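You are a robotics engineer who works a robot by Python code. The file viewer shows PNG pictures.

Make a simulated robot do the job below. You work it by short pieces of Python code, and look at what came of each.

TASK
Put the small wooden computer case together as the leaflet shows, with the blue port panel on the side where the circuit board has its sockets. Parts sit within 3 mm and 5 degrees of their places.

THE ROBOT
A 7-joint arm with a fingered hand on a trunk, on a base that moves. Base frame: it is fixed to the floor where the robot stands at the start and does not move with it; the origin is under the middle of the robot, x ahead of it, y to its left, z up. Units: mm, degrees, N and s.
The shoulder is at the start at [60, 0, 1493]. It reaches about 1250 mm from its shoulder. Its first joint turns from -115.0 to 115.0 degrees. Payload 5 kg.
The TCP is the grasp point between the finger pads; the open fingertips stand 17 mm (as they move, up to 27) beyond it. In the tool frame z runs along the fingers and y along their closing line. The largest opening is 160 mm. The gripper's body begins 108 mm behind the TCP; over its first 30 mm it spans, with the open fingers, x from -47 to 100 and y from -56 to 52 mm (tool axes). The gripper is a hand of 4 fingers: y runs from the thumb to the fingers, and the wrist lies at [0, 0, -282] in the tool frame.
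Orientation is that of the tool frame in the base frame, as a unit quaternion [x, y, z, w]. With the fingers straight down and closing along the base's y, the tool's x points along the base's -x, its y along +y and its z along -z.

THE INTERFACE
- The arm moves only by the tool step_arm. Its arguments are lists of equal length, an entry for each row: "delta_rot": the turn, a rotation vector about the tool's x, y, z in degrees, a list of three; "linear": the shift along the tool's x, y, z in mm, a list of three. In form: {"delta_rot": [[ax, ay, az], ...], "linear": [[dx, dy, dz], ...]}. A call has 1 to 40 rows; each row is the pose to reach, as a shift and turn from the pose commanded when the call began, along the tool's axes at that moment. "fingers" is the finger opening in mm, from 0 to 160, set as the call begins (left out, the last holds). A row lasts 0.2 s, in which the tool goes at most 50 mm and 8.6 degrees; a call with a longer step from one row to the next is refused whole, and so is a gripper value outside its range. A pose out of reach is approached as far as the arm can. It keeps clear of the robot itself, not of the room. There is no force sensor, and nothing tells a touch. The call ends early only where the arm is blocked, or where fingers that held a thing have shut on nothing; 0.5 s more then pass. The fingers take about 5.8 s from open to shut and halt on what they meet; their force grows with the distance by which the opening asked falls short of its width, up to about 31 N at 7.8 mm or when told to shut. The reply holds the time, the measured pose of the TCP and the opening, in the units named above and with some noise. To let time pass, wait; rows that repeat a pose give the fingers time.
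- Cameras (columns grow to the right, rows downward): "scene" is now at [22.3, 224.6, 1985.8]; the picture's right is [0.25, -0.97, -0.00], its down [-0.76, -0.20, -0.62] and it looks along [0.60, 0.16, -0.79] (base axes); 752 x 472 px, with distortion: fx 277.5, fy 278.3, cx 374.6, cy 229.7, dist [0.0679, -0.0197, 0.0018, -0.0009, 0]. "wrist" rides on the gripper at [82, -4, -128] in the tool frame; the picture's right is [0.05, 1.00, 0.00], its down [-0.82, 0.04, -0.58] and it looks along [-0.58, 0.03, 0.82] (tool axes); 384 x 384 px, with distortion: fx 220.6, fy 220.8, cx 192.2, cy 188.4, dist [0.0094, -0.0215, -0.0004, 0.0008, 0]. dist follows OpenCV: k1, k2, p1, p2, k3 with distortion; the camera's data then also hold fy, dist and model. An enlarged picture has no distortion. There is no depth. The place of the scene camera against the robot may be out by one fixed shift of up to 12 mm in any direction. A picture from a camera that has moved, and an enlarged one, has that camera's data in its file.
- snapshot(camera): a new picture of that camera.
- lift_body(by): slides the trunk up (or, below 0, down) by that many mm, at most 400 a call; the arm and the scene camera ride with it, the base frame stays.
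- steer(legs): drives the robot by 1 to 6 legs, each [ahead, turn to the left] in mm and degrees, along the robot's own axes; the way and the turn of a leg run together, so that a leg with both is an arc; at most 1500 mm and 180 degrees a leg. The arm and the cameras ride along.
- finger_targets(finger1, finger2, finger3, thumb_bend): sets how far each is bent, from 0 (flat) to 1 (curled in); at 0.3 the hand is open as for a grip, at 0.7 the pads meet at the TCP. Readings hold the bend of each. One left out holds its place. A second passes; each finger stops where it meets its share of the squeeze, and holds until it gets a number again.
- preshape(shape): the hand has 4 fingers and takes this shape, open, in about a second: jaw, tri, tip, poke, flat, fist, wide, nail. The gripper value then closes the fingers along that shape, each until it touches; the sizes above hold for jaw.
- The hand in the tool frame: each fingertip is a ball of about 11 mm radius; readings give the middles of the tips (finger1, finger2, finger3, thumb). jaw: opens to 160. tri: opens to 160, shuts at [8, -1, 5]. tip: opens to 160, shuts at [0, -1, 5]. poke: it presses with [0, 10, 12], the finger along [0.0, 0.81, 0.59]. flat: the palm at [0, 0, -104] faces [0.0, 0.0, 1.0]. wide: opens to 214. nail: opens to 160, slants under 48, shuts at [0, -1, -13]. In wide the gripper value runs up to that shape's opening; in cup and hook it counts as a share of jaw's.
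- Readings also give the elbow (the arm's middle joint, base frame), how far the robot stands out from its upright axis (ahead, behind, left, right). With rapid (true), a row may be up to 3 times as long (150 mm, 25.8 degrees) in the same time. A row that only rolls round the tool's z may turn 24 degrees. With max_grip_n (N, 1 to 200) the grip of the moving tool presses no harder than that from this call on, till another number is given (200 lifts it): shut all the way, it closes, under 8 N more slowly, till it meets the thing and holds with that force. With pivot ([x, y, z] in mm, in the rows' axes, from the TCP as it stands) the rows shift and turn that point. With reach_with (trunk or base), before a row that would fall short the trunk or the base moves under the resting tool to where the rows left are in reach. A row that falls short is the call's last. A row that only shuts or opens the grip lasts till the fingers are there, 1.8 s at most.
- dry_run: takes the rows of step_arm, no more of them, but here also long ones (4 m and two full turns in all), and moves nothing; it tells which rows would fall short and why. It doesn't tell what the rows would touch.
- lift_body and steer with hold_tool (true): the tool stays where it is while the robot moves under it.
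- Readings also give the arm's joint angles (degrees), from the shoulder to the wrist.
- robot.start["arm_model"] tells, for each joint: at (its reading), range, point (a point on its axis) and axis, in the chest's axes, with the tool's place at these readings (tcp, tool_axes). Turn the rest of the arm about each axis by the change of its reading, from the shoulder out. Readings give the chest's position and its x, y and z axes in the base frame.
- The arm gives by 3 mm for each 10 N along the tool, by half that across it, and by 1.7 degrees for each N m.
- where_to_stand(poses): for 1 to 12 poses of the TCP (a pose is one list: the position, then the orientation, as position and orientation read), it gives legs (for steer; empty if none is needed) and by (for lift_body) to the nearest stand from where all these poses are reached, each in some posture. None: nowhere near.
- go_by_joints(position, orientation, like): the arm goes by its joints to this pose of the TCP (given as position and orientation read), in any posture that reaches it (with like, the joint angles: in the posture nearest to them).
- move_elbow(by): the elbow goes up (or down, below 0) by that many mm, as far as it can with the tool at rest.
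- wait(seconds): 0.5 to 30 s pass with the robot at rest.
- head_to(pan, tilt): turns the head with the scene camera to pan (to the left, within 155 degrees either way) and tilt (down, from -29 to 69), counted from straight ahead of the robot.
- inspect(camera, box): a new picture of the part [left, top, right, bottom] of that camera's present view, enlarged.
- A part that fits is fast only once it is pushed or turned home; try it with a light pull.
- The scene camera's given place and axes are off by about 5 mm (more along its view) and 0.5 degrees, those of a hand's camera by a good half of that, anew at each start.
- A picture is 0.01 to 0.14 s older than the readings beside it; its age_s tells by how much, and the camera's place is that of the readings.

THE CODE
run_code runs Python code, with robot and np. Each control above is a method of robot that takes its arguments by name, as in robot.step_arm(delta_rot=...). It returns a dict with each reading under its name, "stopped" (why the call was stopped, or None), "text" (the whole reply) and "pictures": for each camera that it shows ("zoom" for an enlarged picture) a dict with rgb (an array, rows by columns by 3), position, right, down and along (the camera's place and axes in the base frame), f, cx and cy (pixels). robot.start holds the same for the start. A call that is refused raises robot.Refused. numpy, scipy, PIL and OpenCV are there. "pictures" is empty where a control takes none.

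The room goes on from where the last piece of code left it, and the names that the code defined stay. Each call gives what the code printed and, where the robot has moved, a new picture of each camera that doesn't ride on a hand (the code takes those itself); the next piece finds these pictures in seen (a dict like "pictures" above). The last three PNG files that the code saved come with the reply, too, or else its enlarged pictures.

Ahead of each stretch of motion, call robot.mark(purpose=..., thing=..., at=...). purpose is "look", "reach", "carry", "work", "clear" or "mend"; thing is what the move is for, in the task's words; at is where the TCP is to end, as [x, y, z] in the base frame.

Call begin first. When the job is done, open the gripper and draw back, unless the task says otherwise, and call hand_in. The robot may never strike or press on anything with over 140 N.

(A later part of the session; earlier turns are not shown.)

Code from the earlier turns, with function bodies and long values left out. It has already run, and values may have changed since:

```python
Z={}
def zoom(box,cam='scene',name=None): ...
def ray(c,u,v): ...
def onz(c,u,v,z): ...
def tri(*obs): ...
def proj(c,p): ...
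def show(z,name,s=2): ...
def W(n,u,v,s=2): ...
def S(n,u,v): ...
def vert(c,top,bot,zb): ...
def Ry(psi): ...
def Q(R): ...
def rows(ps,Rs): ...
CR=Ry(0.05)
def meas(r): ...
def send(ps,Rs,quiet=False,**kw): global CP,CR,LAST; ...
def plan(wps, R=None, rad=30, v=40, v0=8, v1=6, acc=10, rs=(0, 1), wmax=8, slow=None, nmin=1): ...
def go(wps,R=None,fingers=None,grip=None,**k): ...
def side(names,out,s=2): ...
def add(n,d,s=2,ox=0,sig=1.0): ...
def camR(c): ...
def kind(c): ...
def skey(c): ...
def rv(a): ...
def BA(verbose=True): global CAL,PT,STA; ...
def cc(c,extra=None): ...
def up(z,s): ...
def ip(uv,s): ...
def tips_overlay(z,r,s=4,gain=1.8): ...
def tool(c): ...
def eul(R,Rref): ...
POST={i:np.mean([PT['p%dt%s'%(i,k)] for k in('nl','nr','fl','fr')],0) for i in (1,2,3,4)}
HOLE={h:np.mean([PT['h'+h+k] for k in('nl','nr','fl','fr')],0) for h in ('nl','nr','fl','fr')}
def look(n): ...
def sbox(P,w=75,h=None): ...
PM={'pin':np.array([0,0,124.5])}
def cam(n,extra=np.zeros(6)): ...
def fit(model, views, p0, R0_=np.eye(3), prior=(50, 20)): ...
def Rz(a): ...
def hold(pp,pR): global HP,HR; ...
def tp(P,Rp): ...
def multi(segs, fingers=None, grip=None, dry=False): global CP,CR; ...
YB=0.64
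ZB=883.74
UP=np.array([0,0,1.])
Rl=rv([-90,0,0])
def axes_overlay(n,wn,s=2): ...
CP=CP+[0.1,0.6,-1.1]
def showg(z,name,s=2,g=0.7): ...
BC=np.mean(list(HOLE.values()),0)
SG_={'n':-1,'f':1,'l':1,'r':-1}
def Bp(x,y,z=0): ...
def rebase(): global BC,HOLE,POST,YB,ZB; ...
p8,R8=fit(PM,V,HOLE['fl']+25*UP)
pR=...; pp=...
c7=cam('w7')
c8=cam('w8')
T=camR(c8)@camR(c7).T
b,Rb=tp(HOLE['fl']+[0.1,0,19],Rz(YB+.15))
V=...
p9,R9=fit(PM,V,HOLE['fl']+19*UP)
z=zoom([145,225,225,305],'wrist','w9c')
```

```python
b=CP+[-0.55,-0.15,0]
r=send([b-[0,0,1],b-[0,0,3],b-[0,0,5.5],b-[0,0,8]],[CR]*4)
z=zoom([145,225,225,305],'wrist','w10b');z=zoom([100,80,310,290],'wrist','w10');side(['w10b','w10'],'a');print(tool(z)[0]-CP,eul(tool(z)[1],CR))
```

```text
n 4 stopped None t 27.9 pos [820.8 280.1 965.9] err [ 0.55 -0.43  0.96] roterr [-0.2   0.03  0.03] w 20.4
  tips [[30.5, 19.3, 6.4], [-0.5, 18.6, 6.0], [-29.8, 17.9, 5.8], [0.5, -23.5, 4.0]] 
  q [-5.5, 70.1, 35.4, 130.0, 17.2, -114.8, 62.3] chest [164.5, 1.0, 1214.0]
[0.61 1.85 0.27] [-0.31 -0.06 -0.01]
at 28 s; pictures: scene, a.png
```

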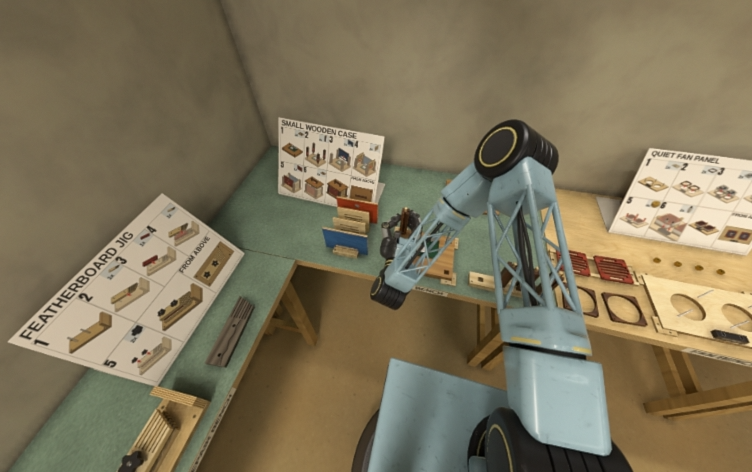

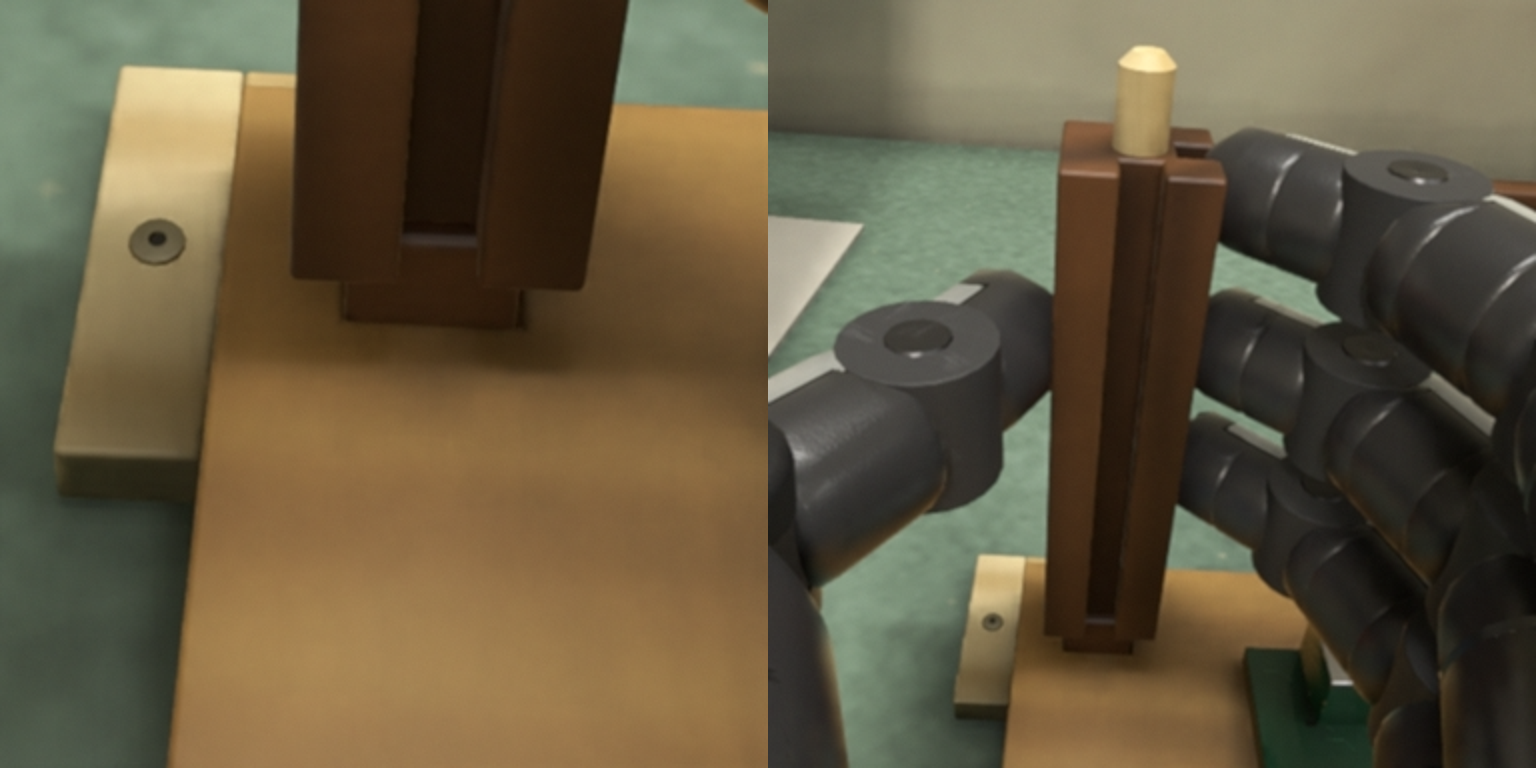

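```python
b=CP.copy();ps=[b-[0,0,d] for d in (4,8,11,13,14,14)]
t=robot.dry_run(**rows(ps,[CR]*6))['text'];print(t)
if t.startswith('every'):
    robot.mark(purpose='work',thing='corner post, pressed home',at=ps[-1].tolist())
    r=send(ps,[CR]*6)
    z=zoom([145,225,225,305],'wrist','w11b');z=zoom([100,80,310,290],'wrist','w11');print(tool(z)[0]-CP,eul(tool(z)[1],CR))
    showg(Z['w11b'],'a',3);show(z,'b',3)
    z=zoom(sbox(HOLE['fl']+[0,0,75],56),'scene','s11b');showg(z,'c')
```

```text
every row is in reach
fingertips at the last pose, as now bent (base frame): [[827.0, 261.0, 982.0], [827.0, 261.0, 952.0], [827.0, 261.0, 922.0], [825.0, 304.0, 952.0]]
n 6 stopped None t 29.1 pos [821.  280.1 954.6] err [ 0.75 -0.43  3.66] roterr [-0.03 -0.29  0.03] w 20.4
  tips [[30.5, 19.3, 6.4], [-0.5, 18.6, 6.0], [-29.8, 17.9, 5.8], [0.5, -23.5, 4.0]] 
  q [-6.6, 71.1, 34.0, 129.0, 17.1, -115.2, 63.5] chest [164.0, 0.8, 1213.8]
[-0.03 -0.36  2.82] [-0.3  -0.31 -0.02]
at 29 s; pictures: scene, a.png, b.png, c.png
```

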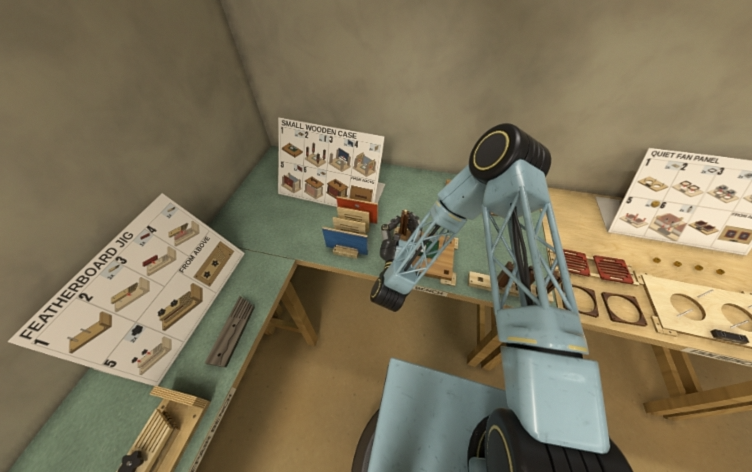

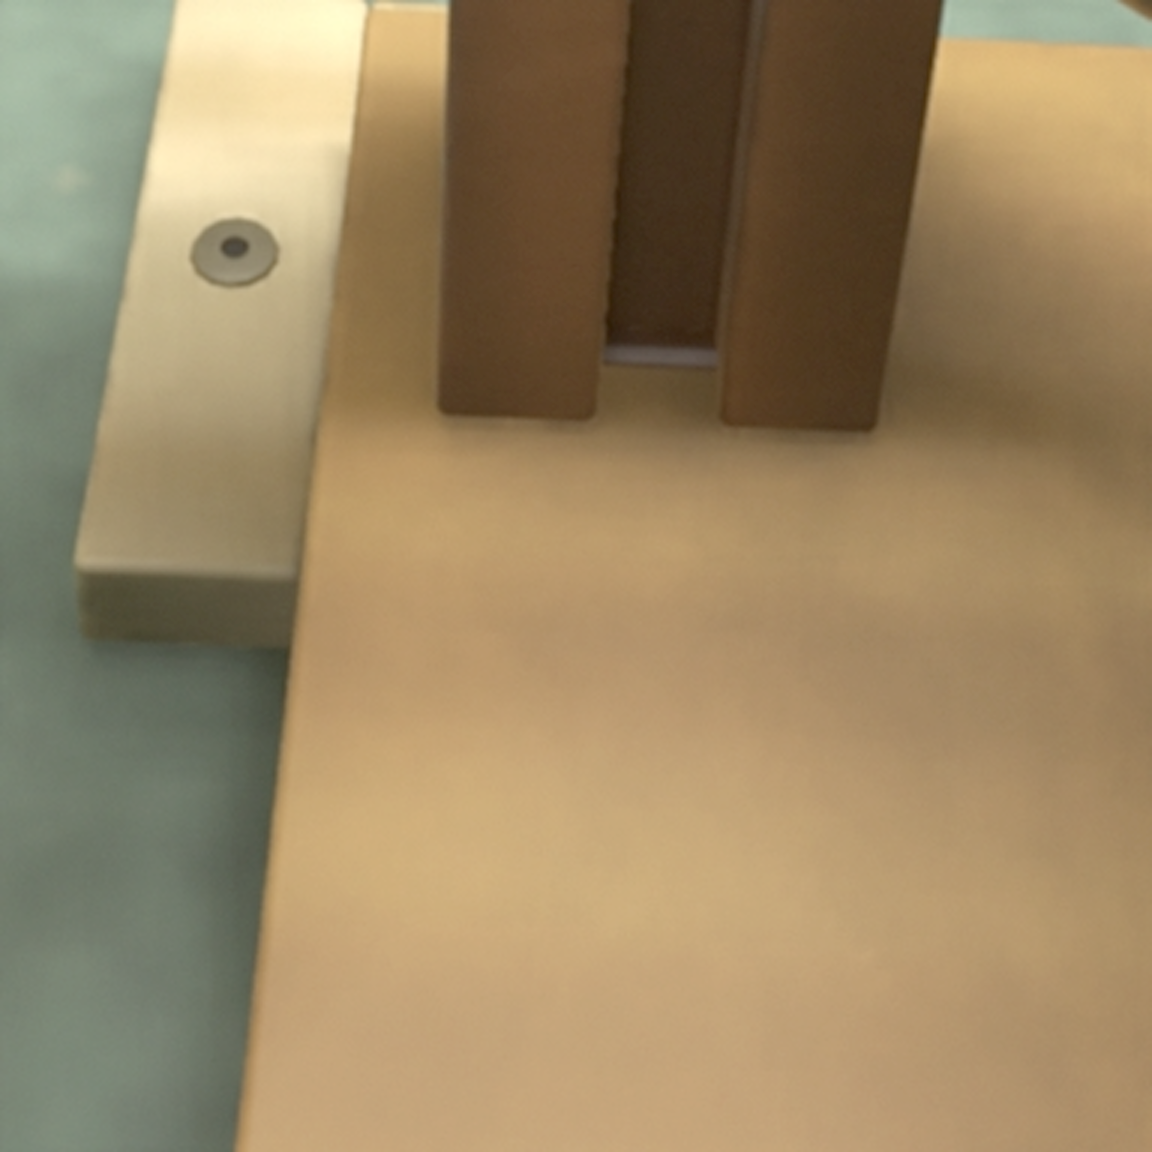

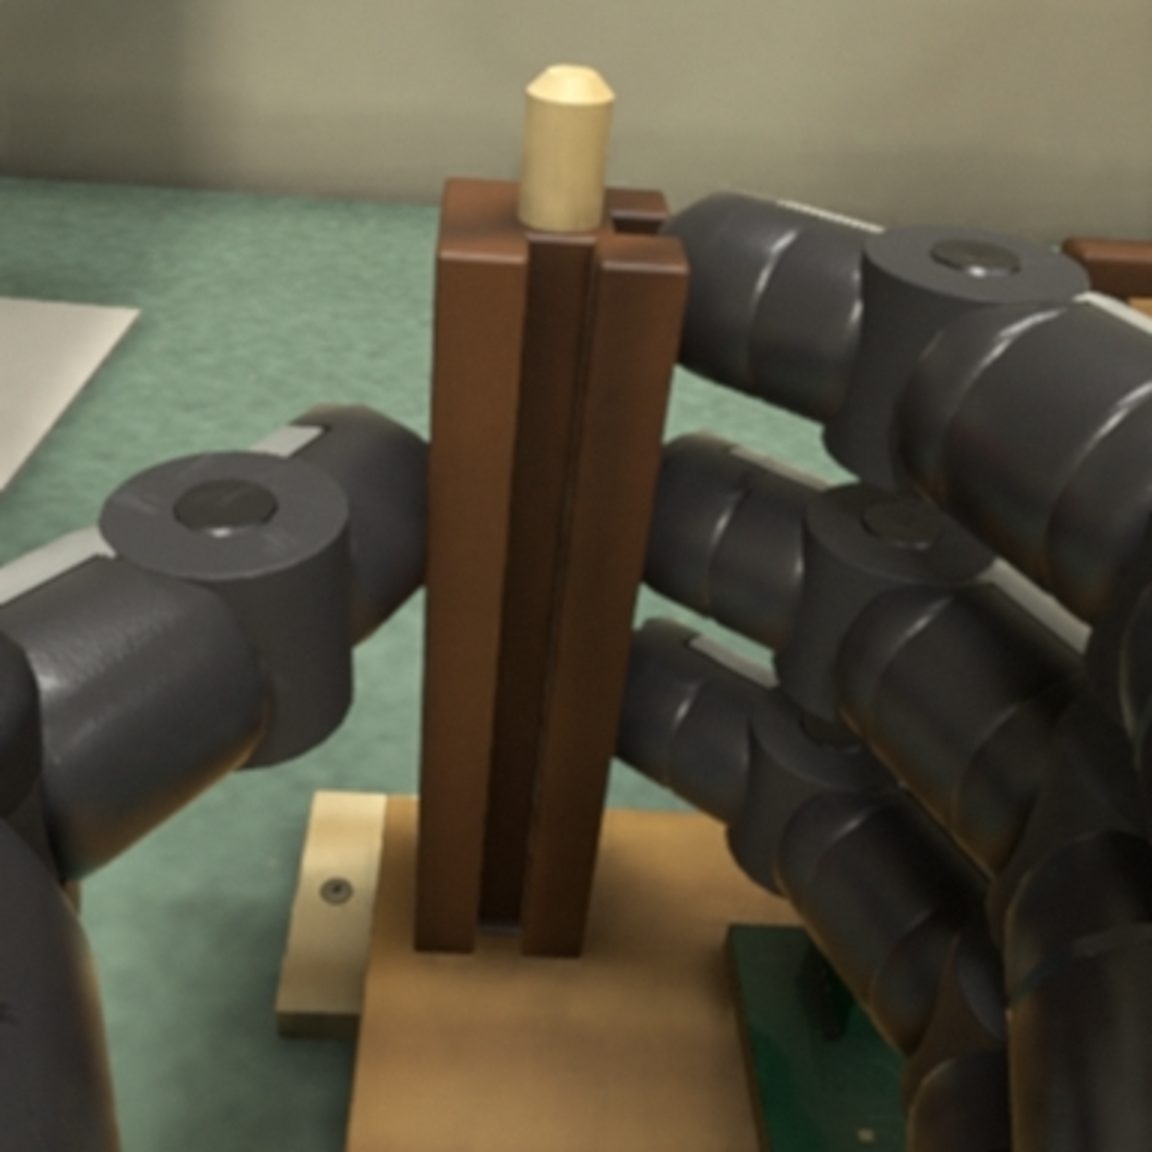

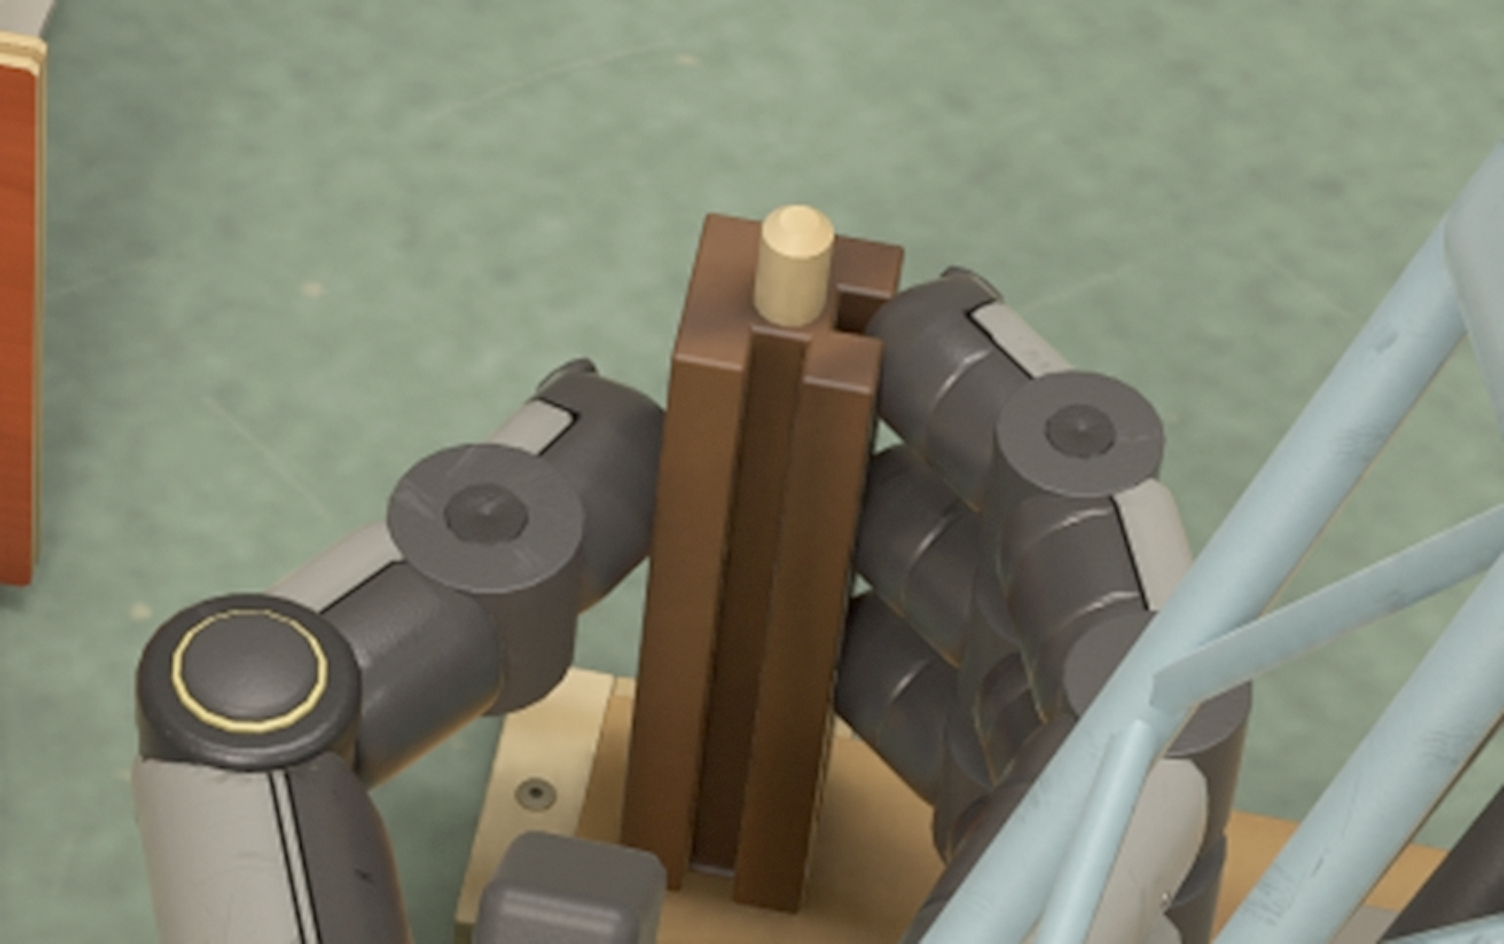

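```python
b=CP.copy();seat=b+[0,0,3]
r=send([seat,seat+[0,0,2.2]],[CR]*2)
z=zoom([145,225,225,305],'wrist','w12b');z=zoom([100,80,310,290],'wrist','w12');print(tool(z)[0]-CP,eul(tool(z)[1],CR))
showg(Z['w12b'],'a',3)
z=zoom(sbox(HOLE['fl']+[0,0,75],56),'scene','s12b');showg(z,'c')
```

```text
n 2 stopped None t 29.8 pos [821.6 278.6 956.3] err [ 1.35 -1.93  0.16] roterr [-0.2  -0.05  0.03] w 20.4
  tips [[30.5, 19.3, 6.4], [-0.5, 18.6, 6.0], [-29.8, 17.9, 5.8], [0.5, -23.5, 4.0]] 
  q [-6.5, 70.7, 34.2, 129.4, 17.3, -115.0, 63.4] chest [164.6, 1.0, 1213.5]
[ 1.15  0.06 -0.28] [-0.18 -0.08 -0.05]
at 30 s; pictures: scene, a.png, c.png
```

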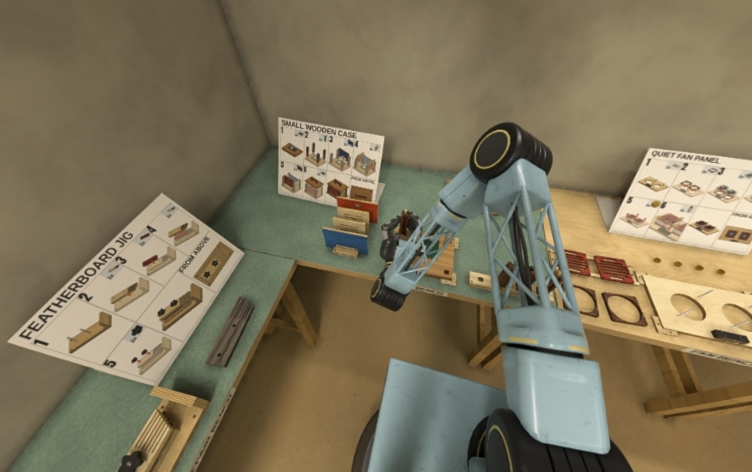

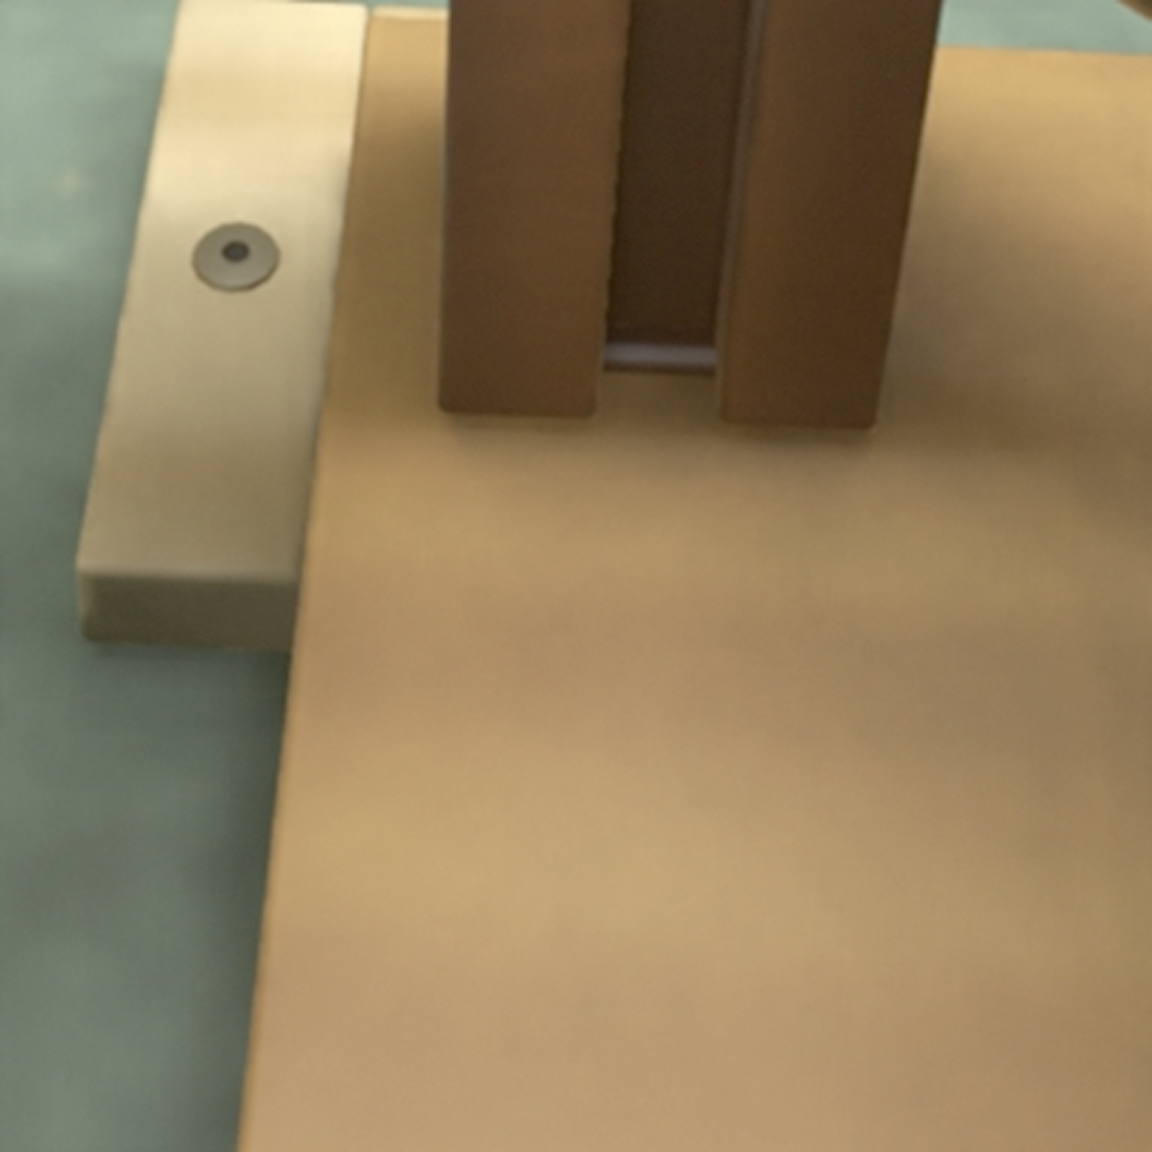

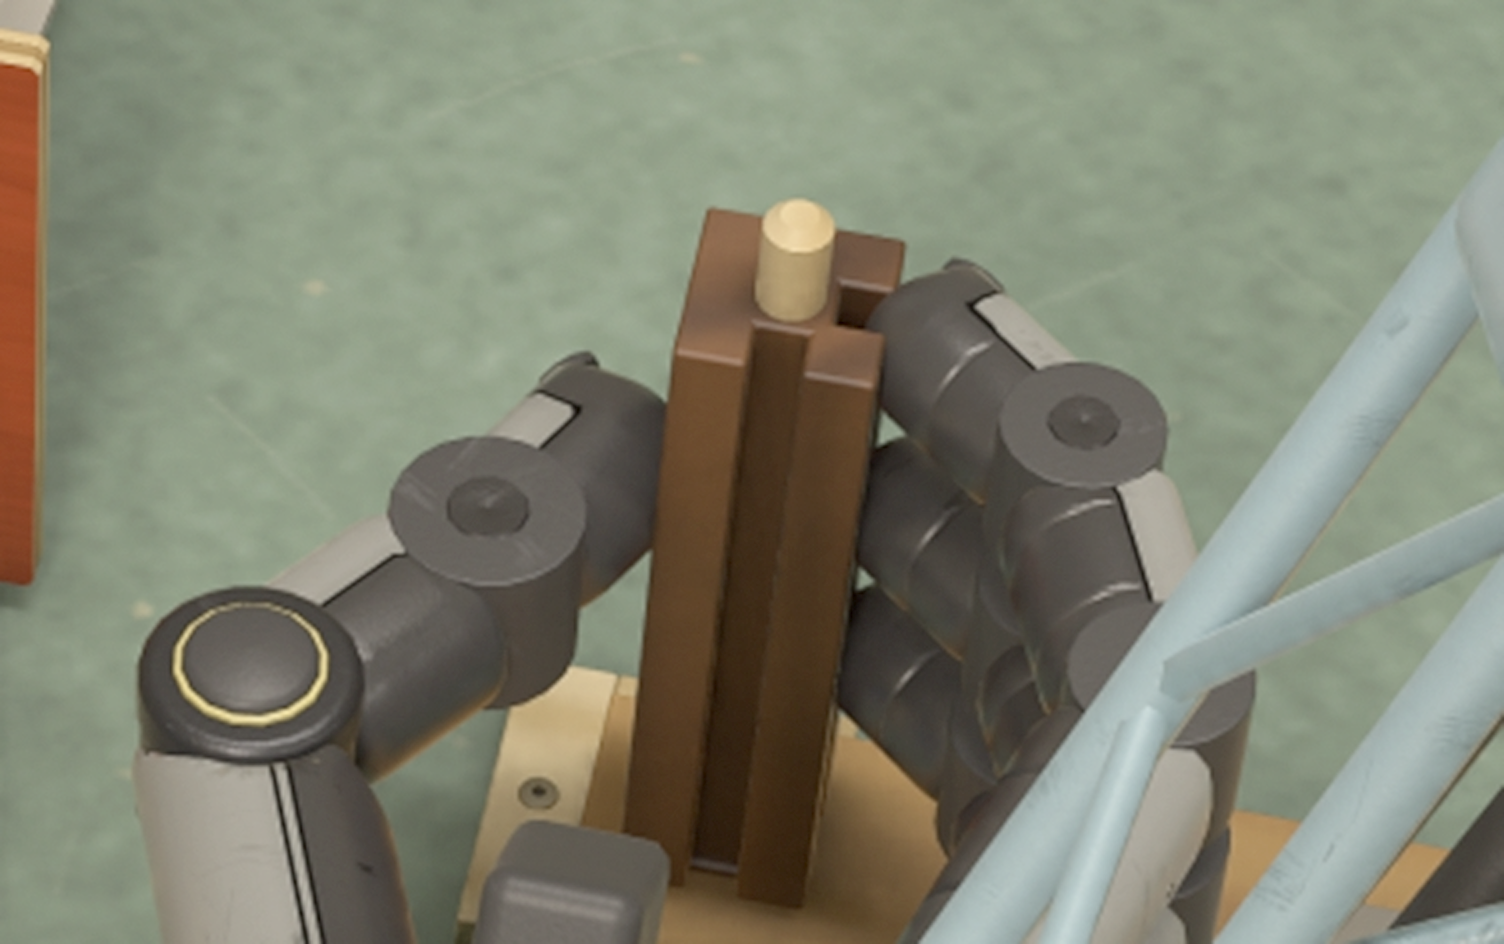

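```python
r=send([seat-[0,0,d] for d in (1,4,6.5,6.5)],[CR]*4,max_grip_n=200)
z=zoom([145,225,225,305],'wrist','w13b');print(tool(z)[0]-CP,eul(tool(z)[1],CR));showg(z,'a',3)
z=zoom([100,80,310,290],'wrist','w13')
r=send([seat-[0,0,2],seat+[0,0,2.5]],[CR]*2)
z=zoom([145,225,225,305],'wrist','w14b');print(tool(z)[0]-CP,eul(tool(z)[1],CR));showg(z,'b',3)
z=zoom([100,80,310,290],'wrist','w14');side(['w13','w14'],'c')
```

```text
n 4 stopped None t 30.9 pos [819.9 280.1 953.8] err [-0.35 -0.43  6.36] roterr [-0.03 -0.53  0.03] w 20.2
  tips [[30.5, 19.3, 6.4], [-0.5, 18.6, 6.0], [-29.8, 17.9, 5.8], [0.9, -22.8, 4.5]] 
  q [-6.7, 71.3, 33.9, 128.9, 16.9, -115.4, 63.5] chest [162.9, -0.0, 1213.3]
[-0.2   0.17  5.78] [-0.11 -0.61 -0.09]
n 2 stopped None t 31.8 pos [821.2 280.3 957.2] err [ 0.95 -0.23  0.76] roterr [-0.12 -0.05 -0.05] w 19.9
  tips [[30.5, 19.3, 6.4], [-0.5, 18.6, 6.0], [-29.0, 19.9, 6.1], [0.9, -22.8, 4.5]] 
  q [-6.4, 70.7, 34.3, 129.4, 17.3, -114.9, 63.3] chest [165.0, -0.8, 1212.5]
[ 0.04  0.36 -0.61] [-0.27 -0.07  0.1 ]
at 32 s; pictures: scene, a.png, b.png, c.png
```

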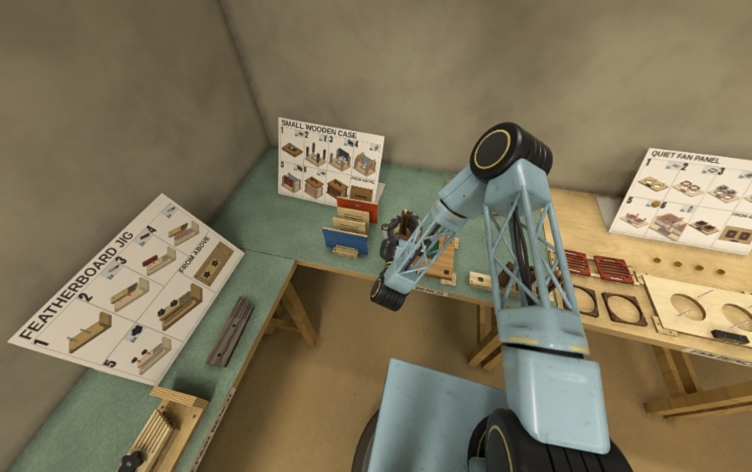

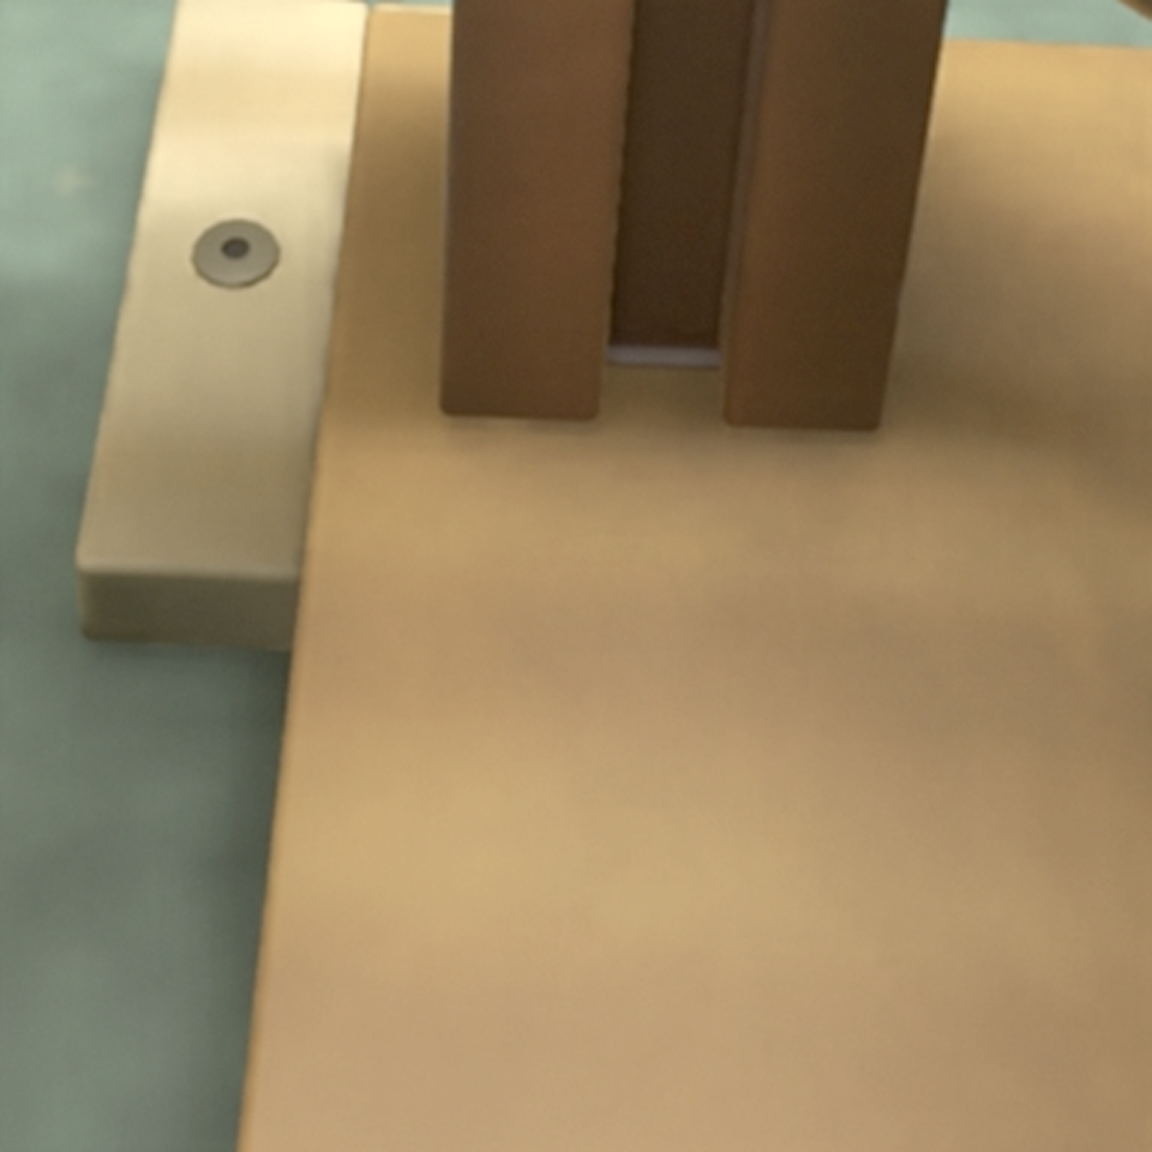

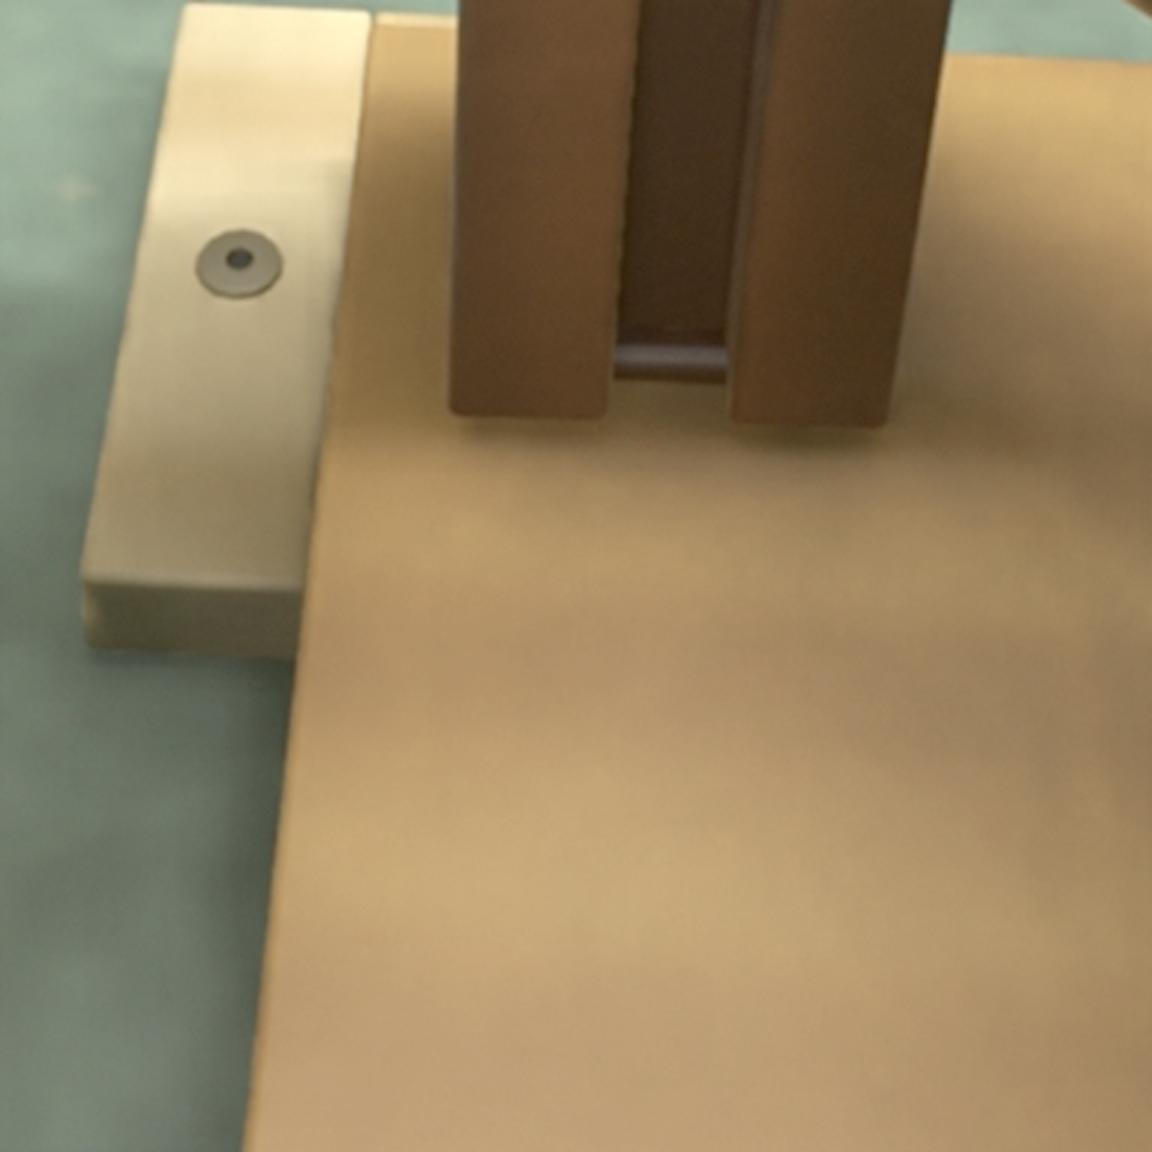

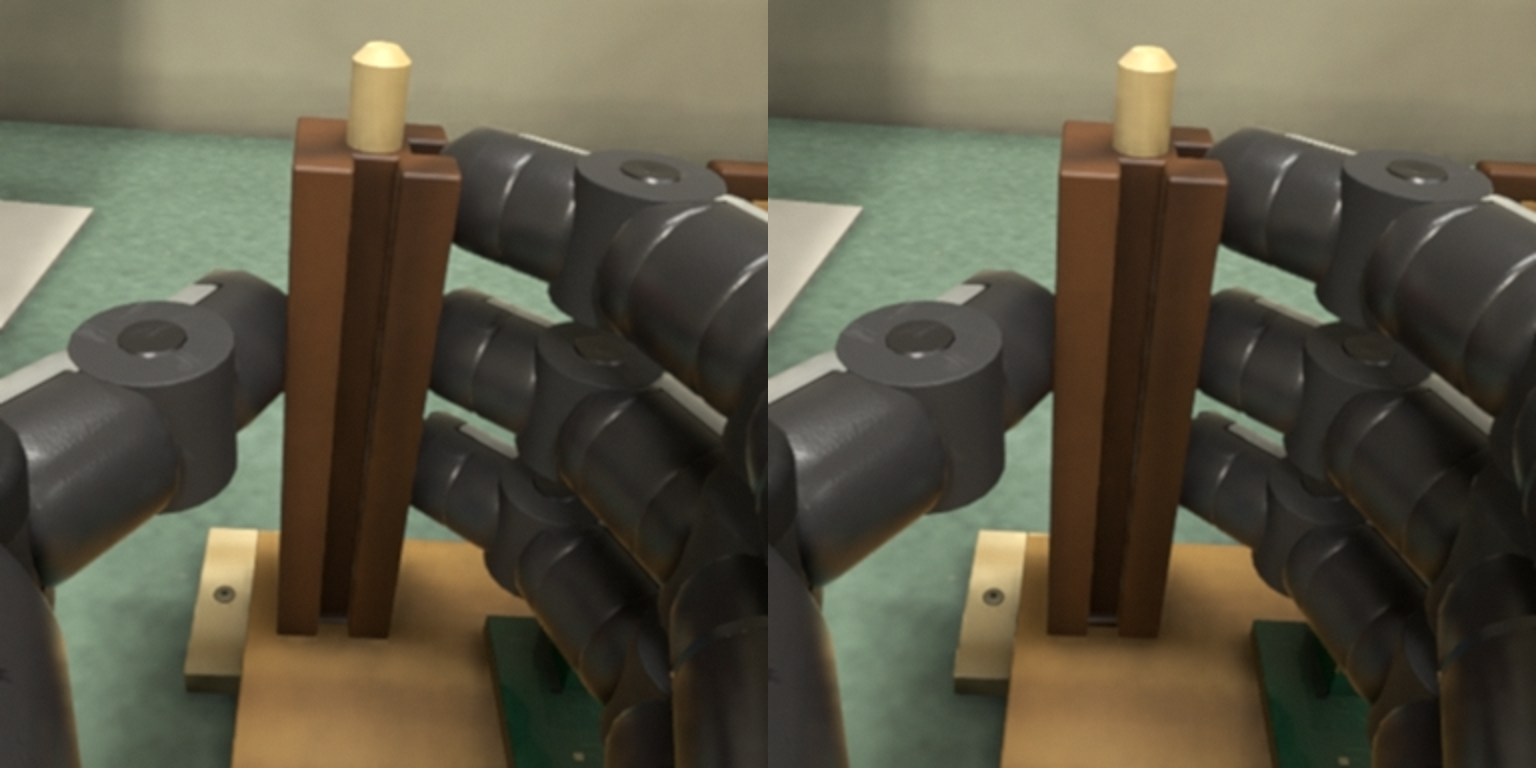

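```python
p,R=tool(Z['w8'])
for nm,uv,xx in [('th knuckle',(273,516),18),('th distal',(514,361),13),('f1 distal',(1124,268),42),('f1 mid',(1203,519),44)]:
    print(nm,R.T@(onz(cam('s8b'),*W('s8b',*uv)[1:],p[2]+xx)-p))
r=send([seat-[0,0,0.8]],[CR])
robot.mark(purpose='clear',thing='corner post',at=(CP+[0,0,100]).tolist())
r=robot.preshape(shape='tip');LAST=r;print(r['text'])
z=zoom(sbox(HOLE['fl']+[-50,-30,50],130),'scene','s15');show(z,'a')
```

```text
th knuckle [ 18.55 -57.28 -52.32]
th distal [ 13.45 -33.93 -15.92]
f1 distal [41.27 39.41 -9.1 ]
f1 mid [ 42.7   54.26 -48.55]
n 1 stopped None t 32.3 pos [821.5 279.4 957. ] err [ 1.25 -1.13  3.86] roterr [-0.12 -0.21 -0.05] w 19.9
  tips [[30.5, 19.3, 6.4], [-0.5, 18.6, 6.0], [-29.0, 19.9, 6.1], [0.9, -22.8, 4.5]] 
  q [-6.5, 71.0, 34.1, 129.2, 17.2, -115.2, 63.4] chest [165.0, -0.8, 1212.6]
clock: 33.2
position: [821.4, 279.8, 953.4]
orientation: [0.711, 0.011, 0.703, 0.0]
gripper_width: 159.5
shape: tip
bend: [0.06, 0.32, 0.06, 0.31]
fingertips: [[29.7, 120.0, -9.8], [0.3, 86.5, 8.3], [-29.9, 120.2, -10.7], [0.8, -86.3, 6.6]]
joint angles: [-6.5, 71.1, 34.1, 129.2, 17.2, -115.0, 63.4]
elbow: [703.5, 77.2, 1343.4]
trunk travel left (down, up): [-568.0, 422.0]
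robot x, y, heading: [161.7, 4.0, -0.3]
stands out: [678.0, 310.0, 385.0, 350.0]
chest position: [164.9, -0.8, 1212.5]
chest axes: [[1.0, -0.0023, -0.0001], [0.0023, 1.0, -0.0002], [0.0001, 0.0002, 1.0]]
head pan, tilt: [14.7, 51.8]
at 33 s; pictures: scene, a.png
```

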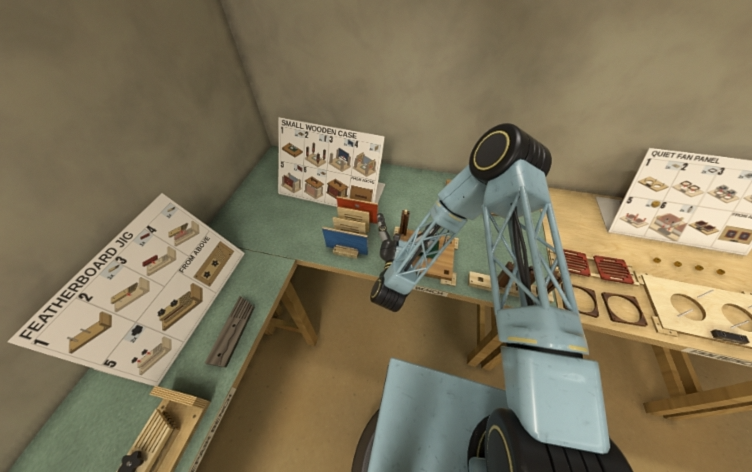

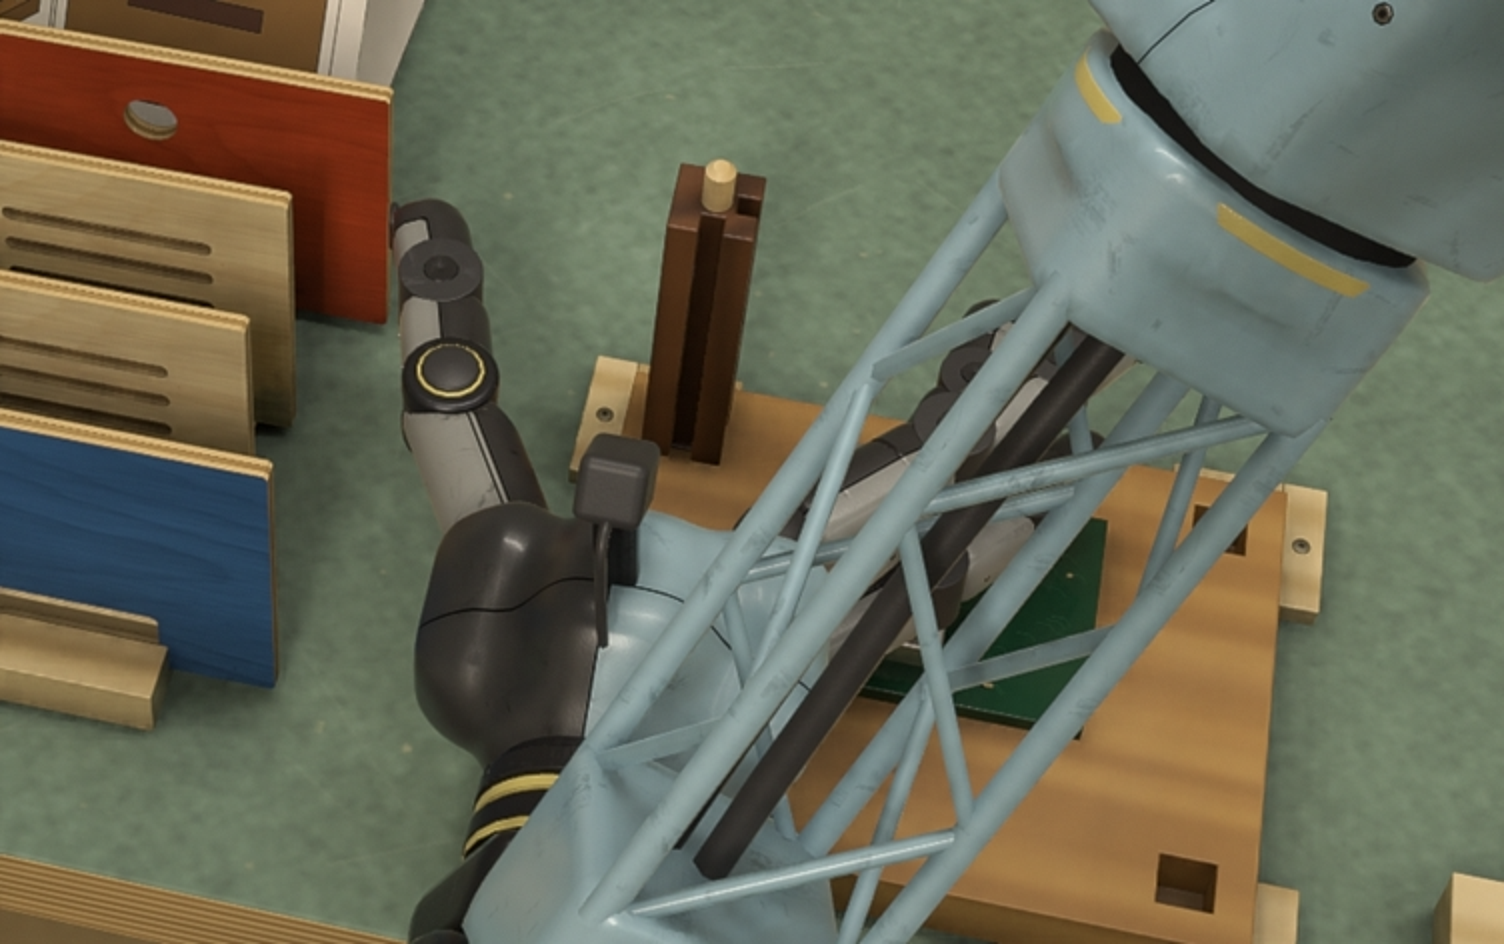

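```python
import time
def handpts(w,shape='jaw'):
    o=(w-26)/2;k=(w-26)/134;P=[]
    def chain(x,js,rs):
        for (a,b),ra in zip(zip(js[:-1],js[1:]),rs):
            for t in np.linspace(0,1,5): P.append([x,a[0]+(b[0]-a[0])*t,a[1]+(b[1]-a[1])*t,ra])
    fj=[(38,-112),(56+22*k,-49-8*k),(42+46*k,-10-8*k),(24+o,6)];fl=[(38,-112),(78,-60),(104,-29),(120,-10)]
    for x in (30,0,-30): chain(x,fl if (shape=='tip' and x) else fj,(14,12.5,11))
    chain(0,[(-38,-112),(-59-24*k,-53-9*k),(-37-50*k,-16-4*k),(-26-o,4)],(17,14,13))
    for x in (-25,25):
        for y in (-28,28): P.append([x,y,-135,28])
    P+=[[85,0,-135,20],[-52,0,-143,18],[0,0,-200,45],[0,0,-282,65]]
    return np.array(P,float)
BOX={}
def pbox(p): return [(np.array([p[0]-13,p[1]-13,862]),np.array([p[0]+13,p[1]+13,991.5])),(np.array([p[0]-4.5,p[1]-4.5,991]),np.array([p[0]+4.5,p[1]+4.5,1006.5]))]
for i in (2,3,4): BOX['p%d'%i]=pbox(POST[i])
BOX['fl']=pbox(HOLE['fl'])
def bx(a,b): return [(np.array(a,float),np.array(b,float))]
BOX.update(blue=bx([705,386,862],[716,544,975]),s1=bx([755,406,862],[766,524,975]),s2=bx([805,407,862],[816,525,975]),red=bx([855,388,862],[866,546,975]),base=bx([677,89,860],[851,301,881.5]),pcb=bx([740,145,860],[821,246,902]),bench=bx([630,-900,820],[1300,900,860.5]))
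def clear(ps,Rs,w0,w1=None,shape='jaw',skip=(),extra=None,rate=7):
    best={};w1=w0 if w1 is None else w1;pp_=[CP]+list(ps);RR=[CR]+list(Rs)
    for i in range(len(ps)):
        for t in (.33,.67,1):
            w=w0+np.sign(w1-w0)*min(abs(w1-w0),rate*(i+t));H=handpts(w,shape)
            if extra is not None: H=np.vstack([H,extra])
            X=(1-t)*(pp_[i]+H[:,:3]@RR[i].T)+t*(pp_[i+1]+H[:,:3]@RR[i+1].T)
            for k,bs in BOX.items():
                if k in skip: continue
                d=min((np.linalg.norm(X-np.clip(X,lo,hi),axis=1)-H[:,3]).min() for lo,hi in bs)
                if d<best.get(k,(1e9,))[0]: best[k]=(round(float(d),1),i)
    print('clear',{k:v for k,v in best.items() if v[0]<40});return min(v[0] for v in best.values())
g=POST[2]*[1,1,0]+[0,0,971]
segs=[([CP+[0,0,105],[835,130,1075],g+[0,0,95],g+[0,0,45]],Ry(-90+YB),dict(rad=[45,80,35],rs=(.12,.72),wmax=8))]
ps,Rs=multi(segs,dry=True);clear(ps,Rs,160,46,'tip');clear(ps,Rs,160,46,'tip',rate=5)
print([int(np.linalg.norm(p-282*R[:,2]-[224,0,1213])) for p,R in zip(ps,Rs)])
```

```text
23 every row is in reach
fingertips at the last pose, as now bent (base frame): [[824.0, -31.0, 1031.0], [791.0, -61.0, 1010.0], [825.0, -91.0, 1031.0], [611.0, -62.0, 1012.0]]
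clear {'p2': (17.0, 22), 'fl': (30.4, 6), 'blue': (28.4, 0), 's1': (26.7, 0), 's2': (22.3, 0), 'red': (22.5, 0), 'base': (7.2, 0), 'pcb': (12.9, 0), 'bench': (28.2, 0)}
clear {'p2': (17.0, 22), 'fl': (30.2, 6), 'blue': (28.3, 0), 's1': (26.5, 0), 's2': (22.0, 0), 'red': (22.4, 0), 'base': (7.2, 0), 'pcb': (12.9, 0), 'bench': (28.2, 0)}
[485, 474, 455, 422, 397, 384, 381, 387, 399, 416, 437, 459, 482, 504, 523, 540, 551, 554, 532, 511, 496, 491, 489]
at 33 s; pictures: scene
```

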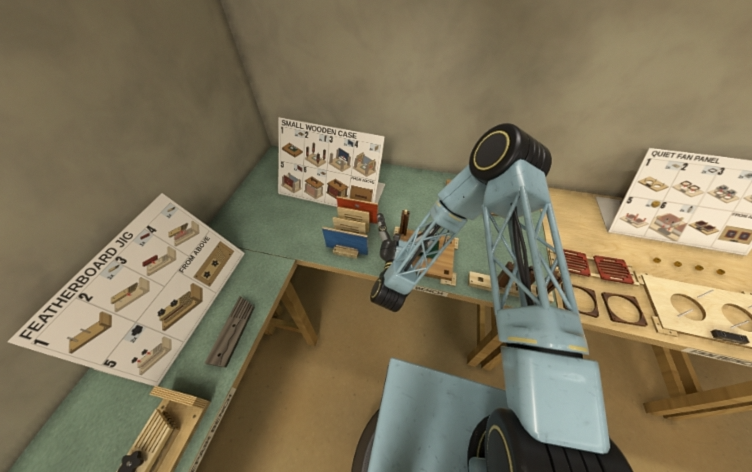

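```python
segs=[([CP+[0,0,105],[835,130,1075],g+[0,0,95],g],Ry(-90+YB),dict(rad=[45,80,40],rs=(.12,.68),wmax=8))]
robot.mark(purpose='reach',thing='second corner post',at=g.tolist())
r=multi(segs,fingers=46);time.sleep(.6)
show(look('w16'),'a',3)
z=zoom(sbox(g-[0,0,25],90),'scene','s16');show(z,'b')
```

```text
n 24 stopped None t 38.6 pos [699.3 -61.2 971.6] err [-2.77 -0.17  0.6 ] roterr [-0.08  0.24 -0.03] w 46.0
  tips [[30.1, 125.4, -14.9], [-0.3, 33.0, 5.6], [-30.3, 124.1, -13.9], [0.0, -35.9, 4.0]] 
  q [35.1, 27.8, 32.2, 130.5, -30.6, 29.1, 20.5] chest [164.9, -0.9, 1212.7]
tool by cam [701.07 -61.75 970.6 ] err [-0.99 -0.72 -0.4 ] [-0.01  0.11  0.16]
at 39 s; pictures: scene, a.png, b.png
```

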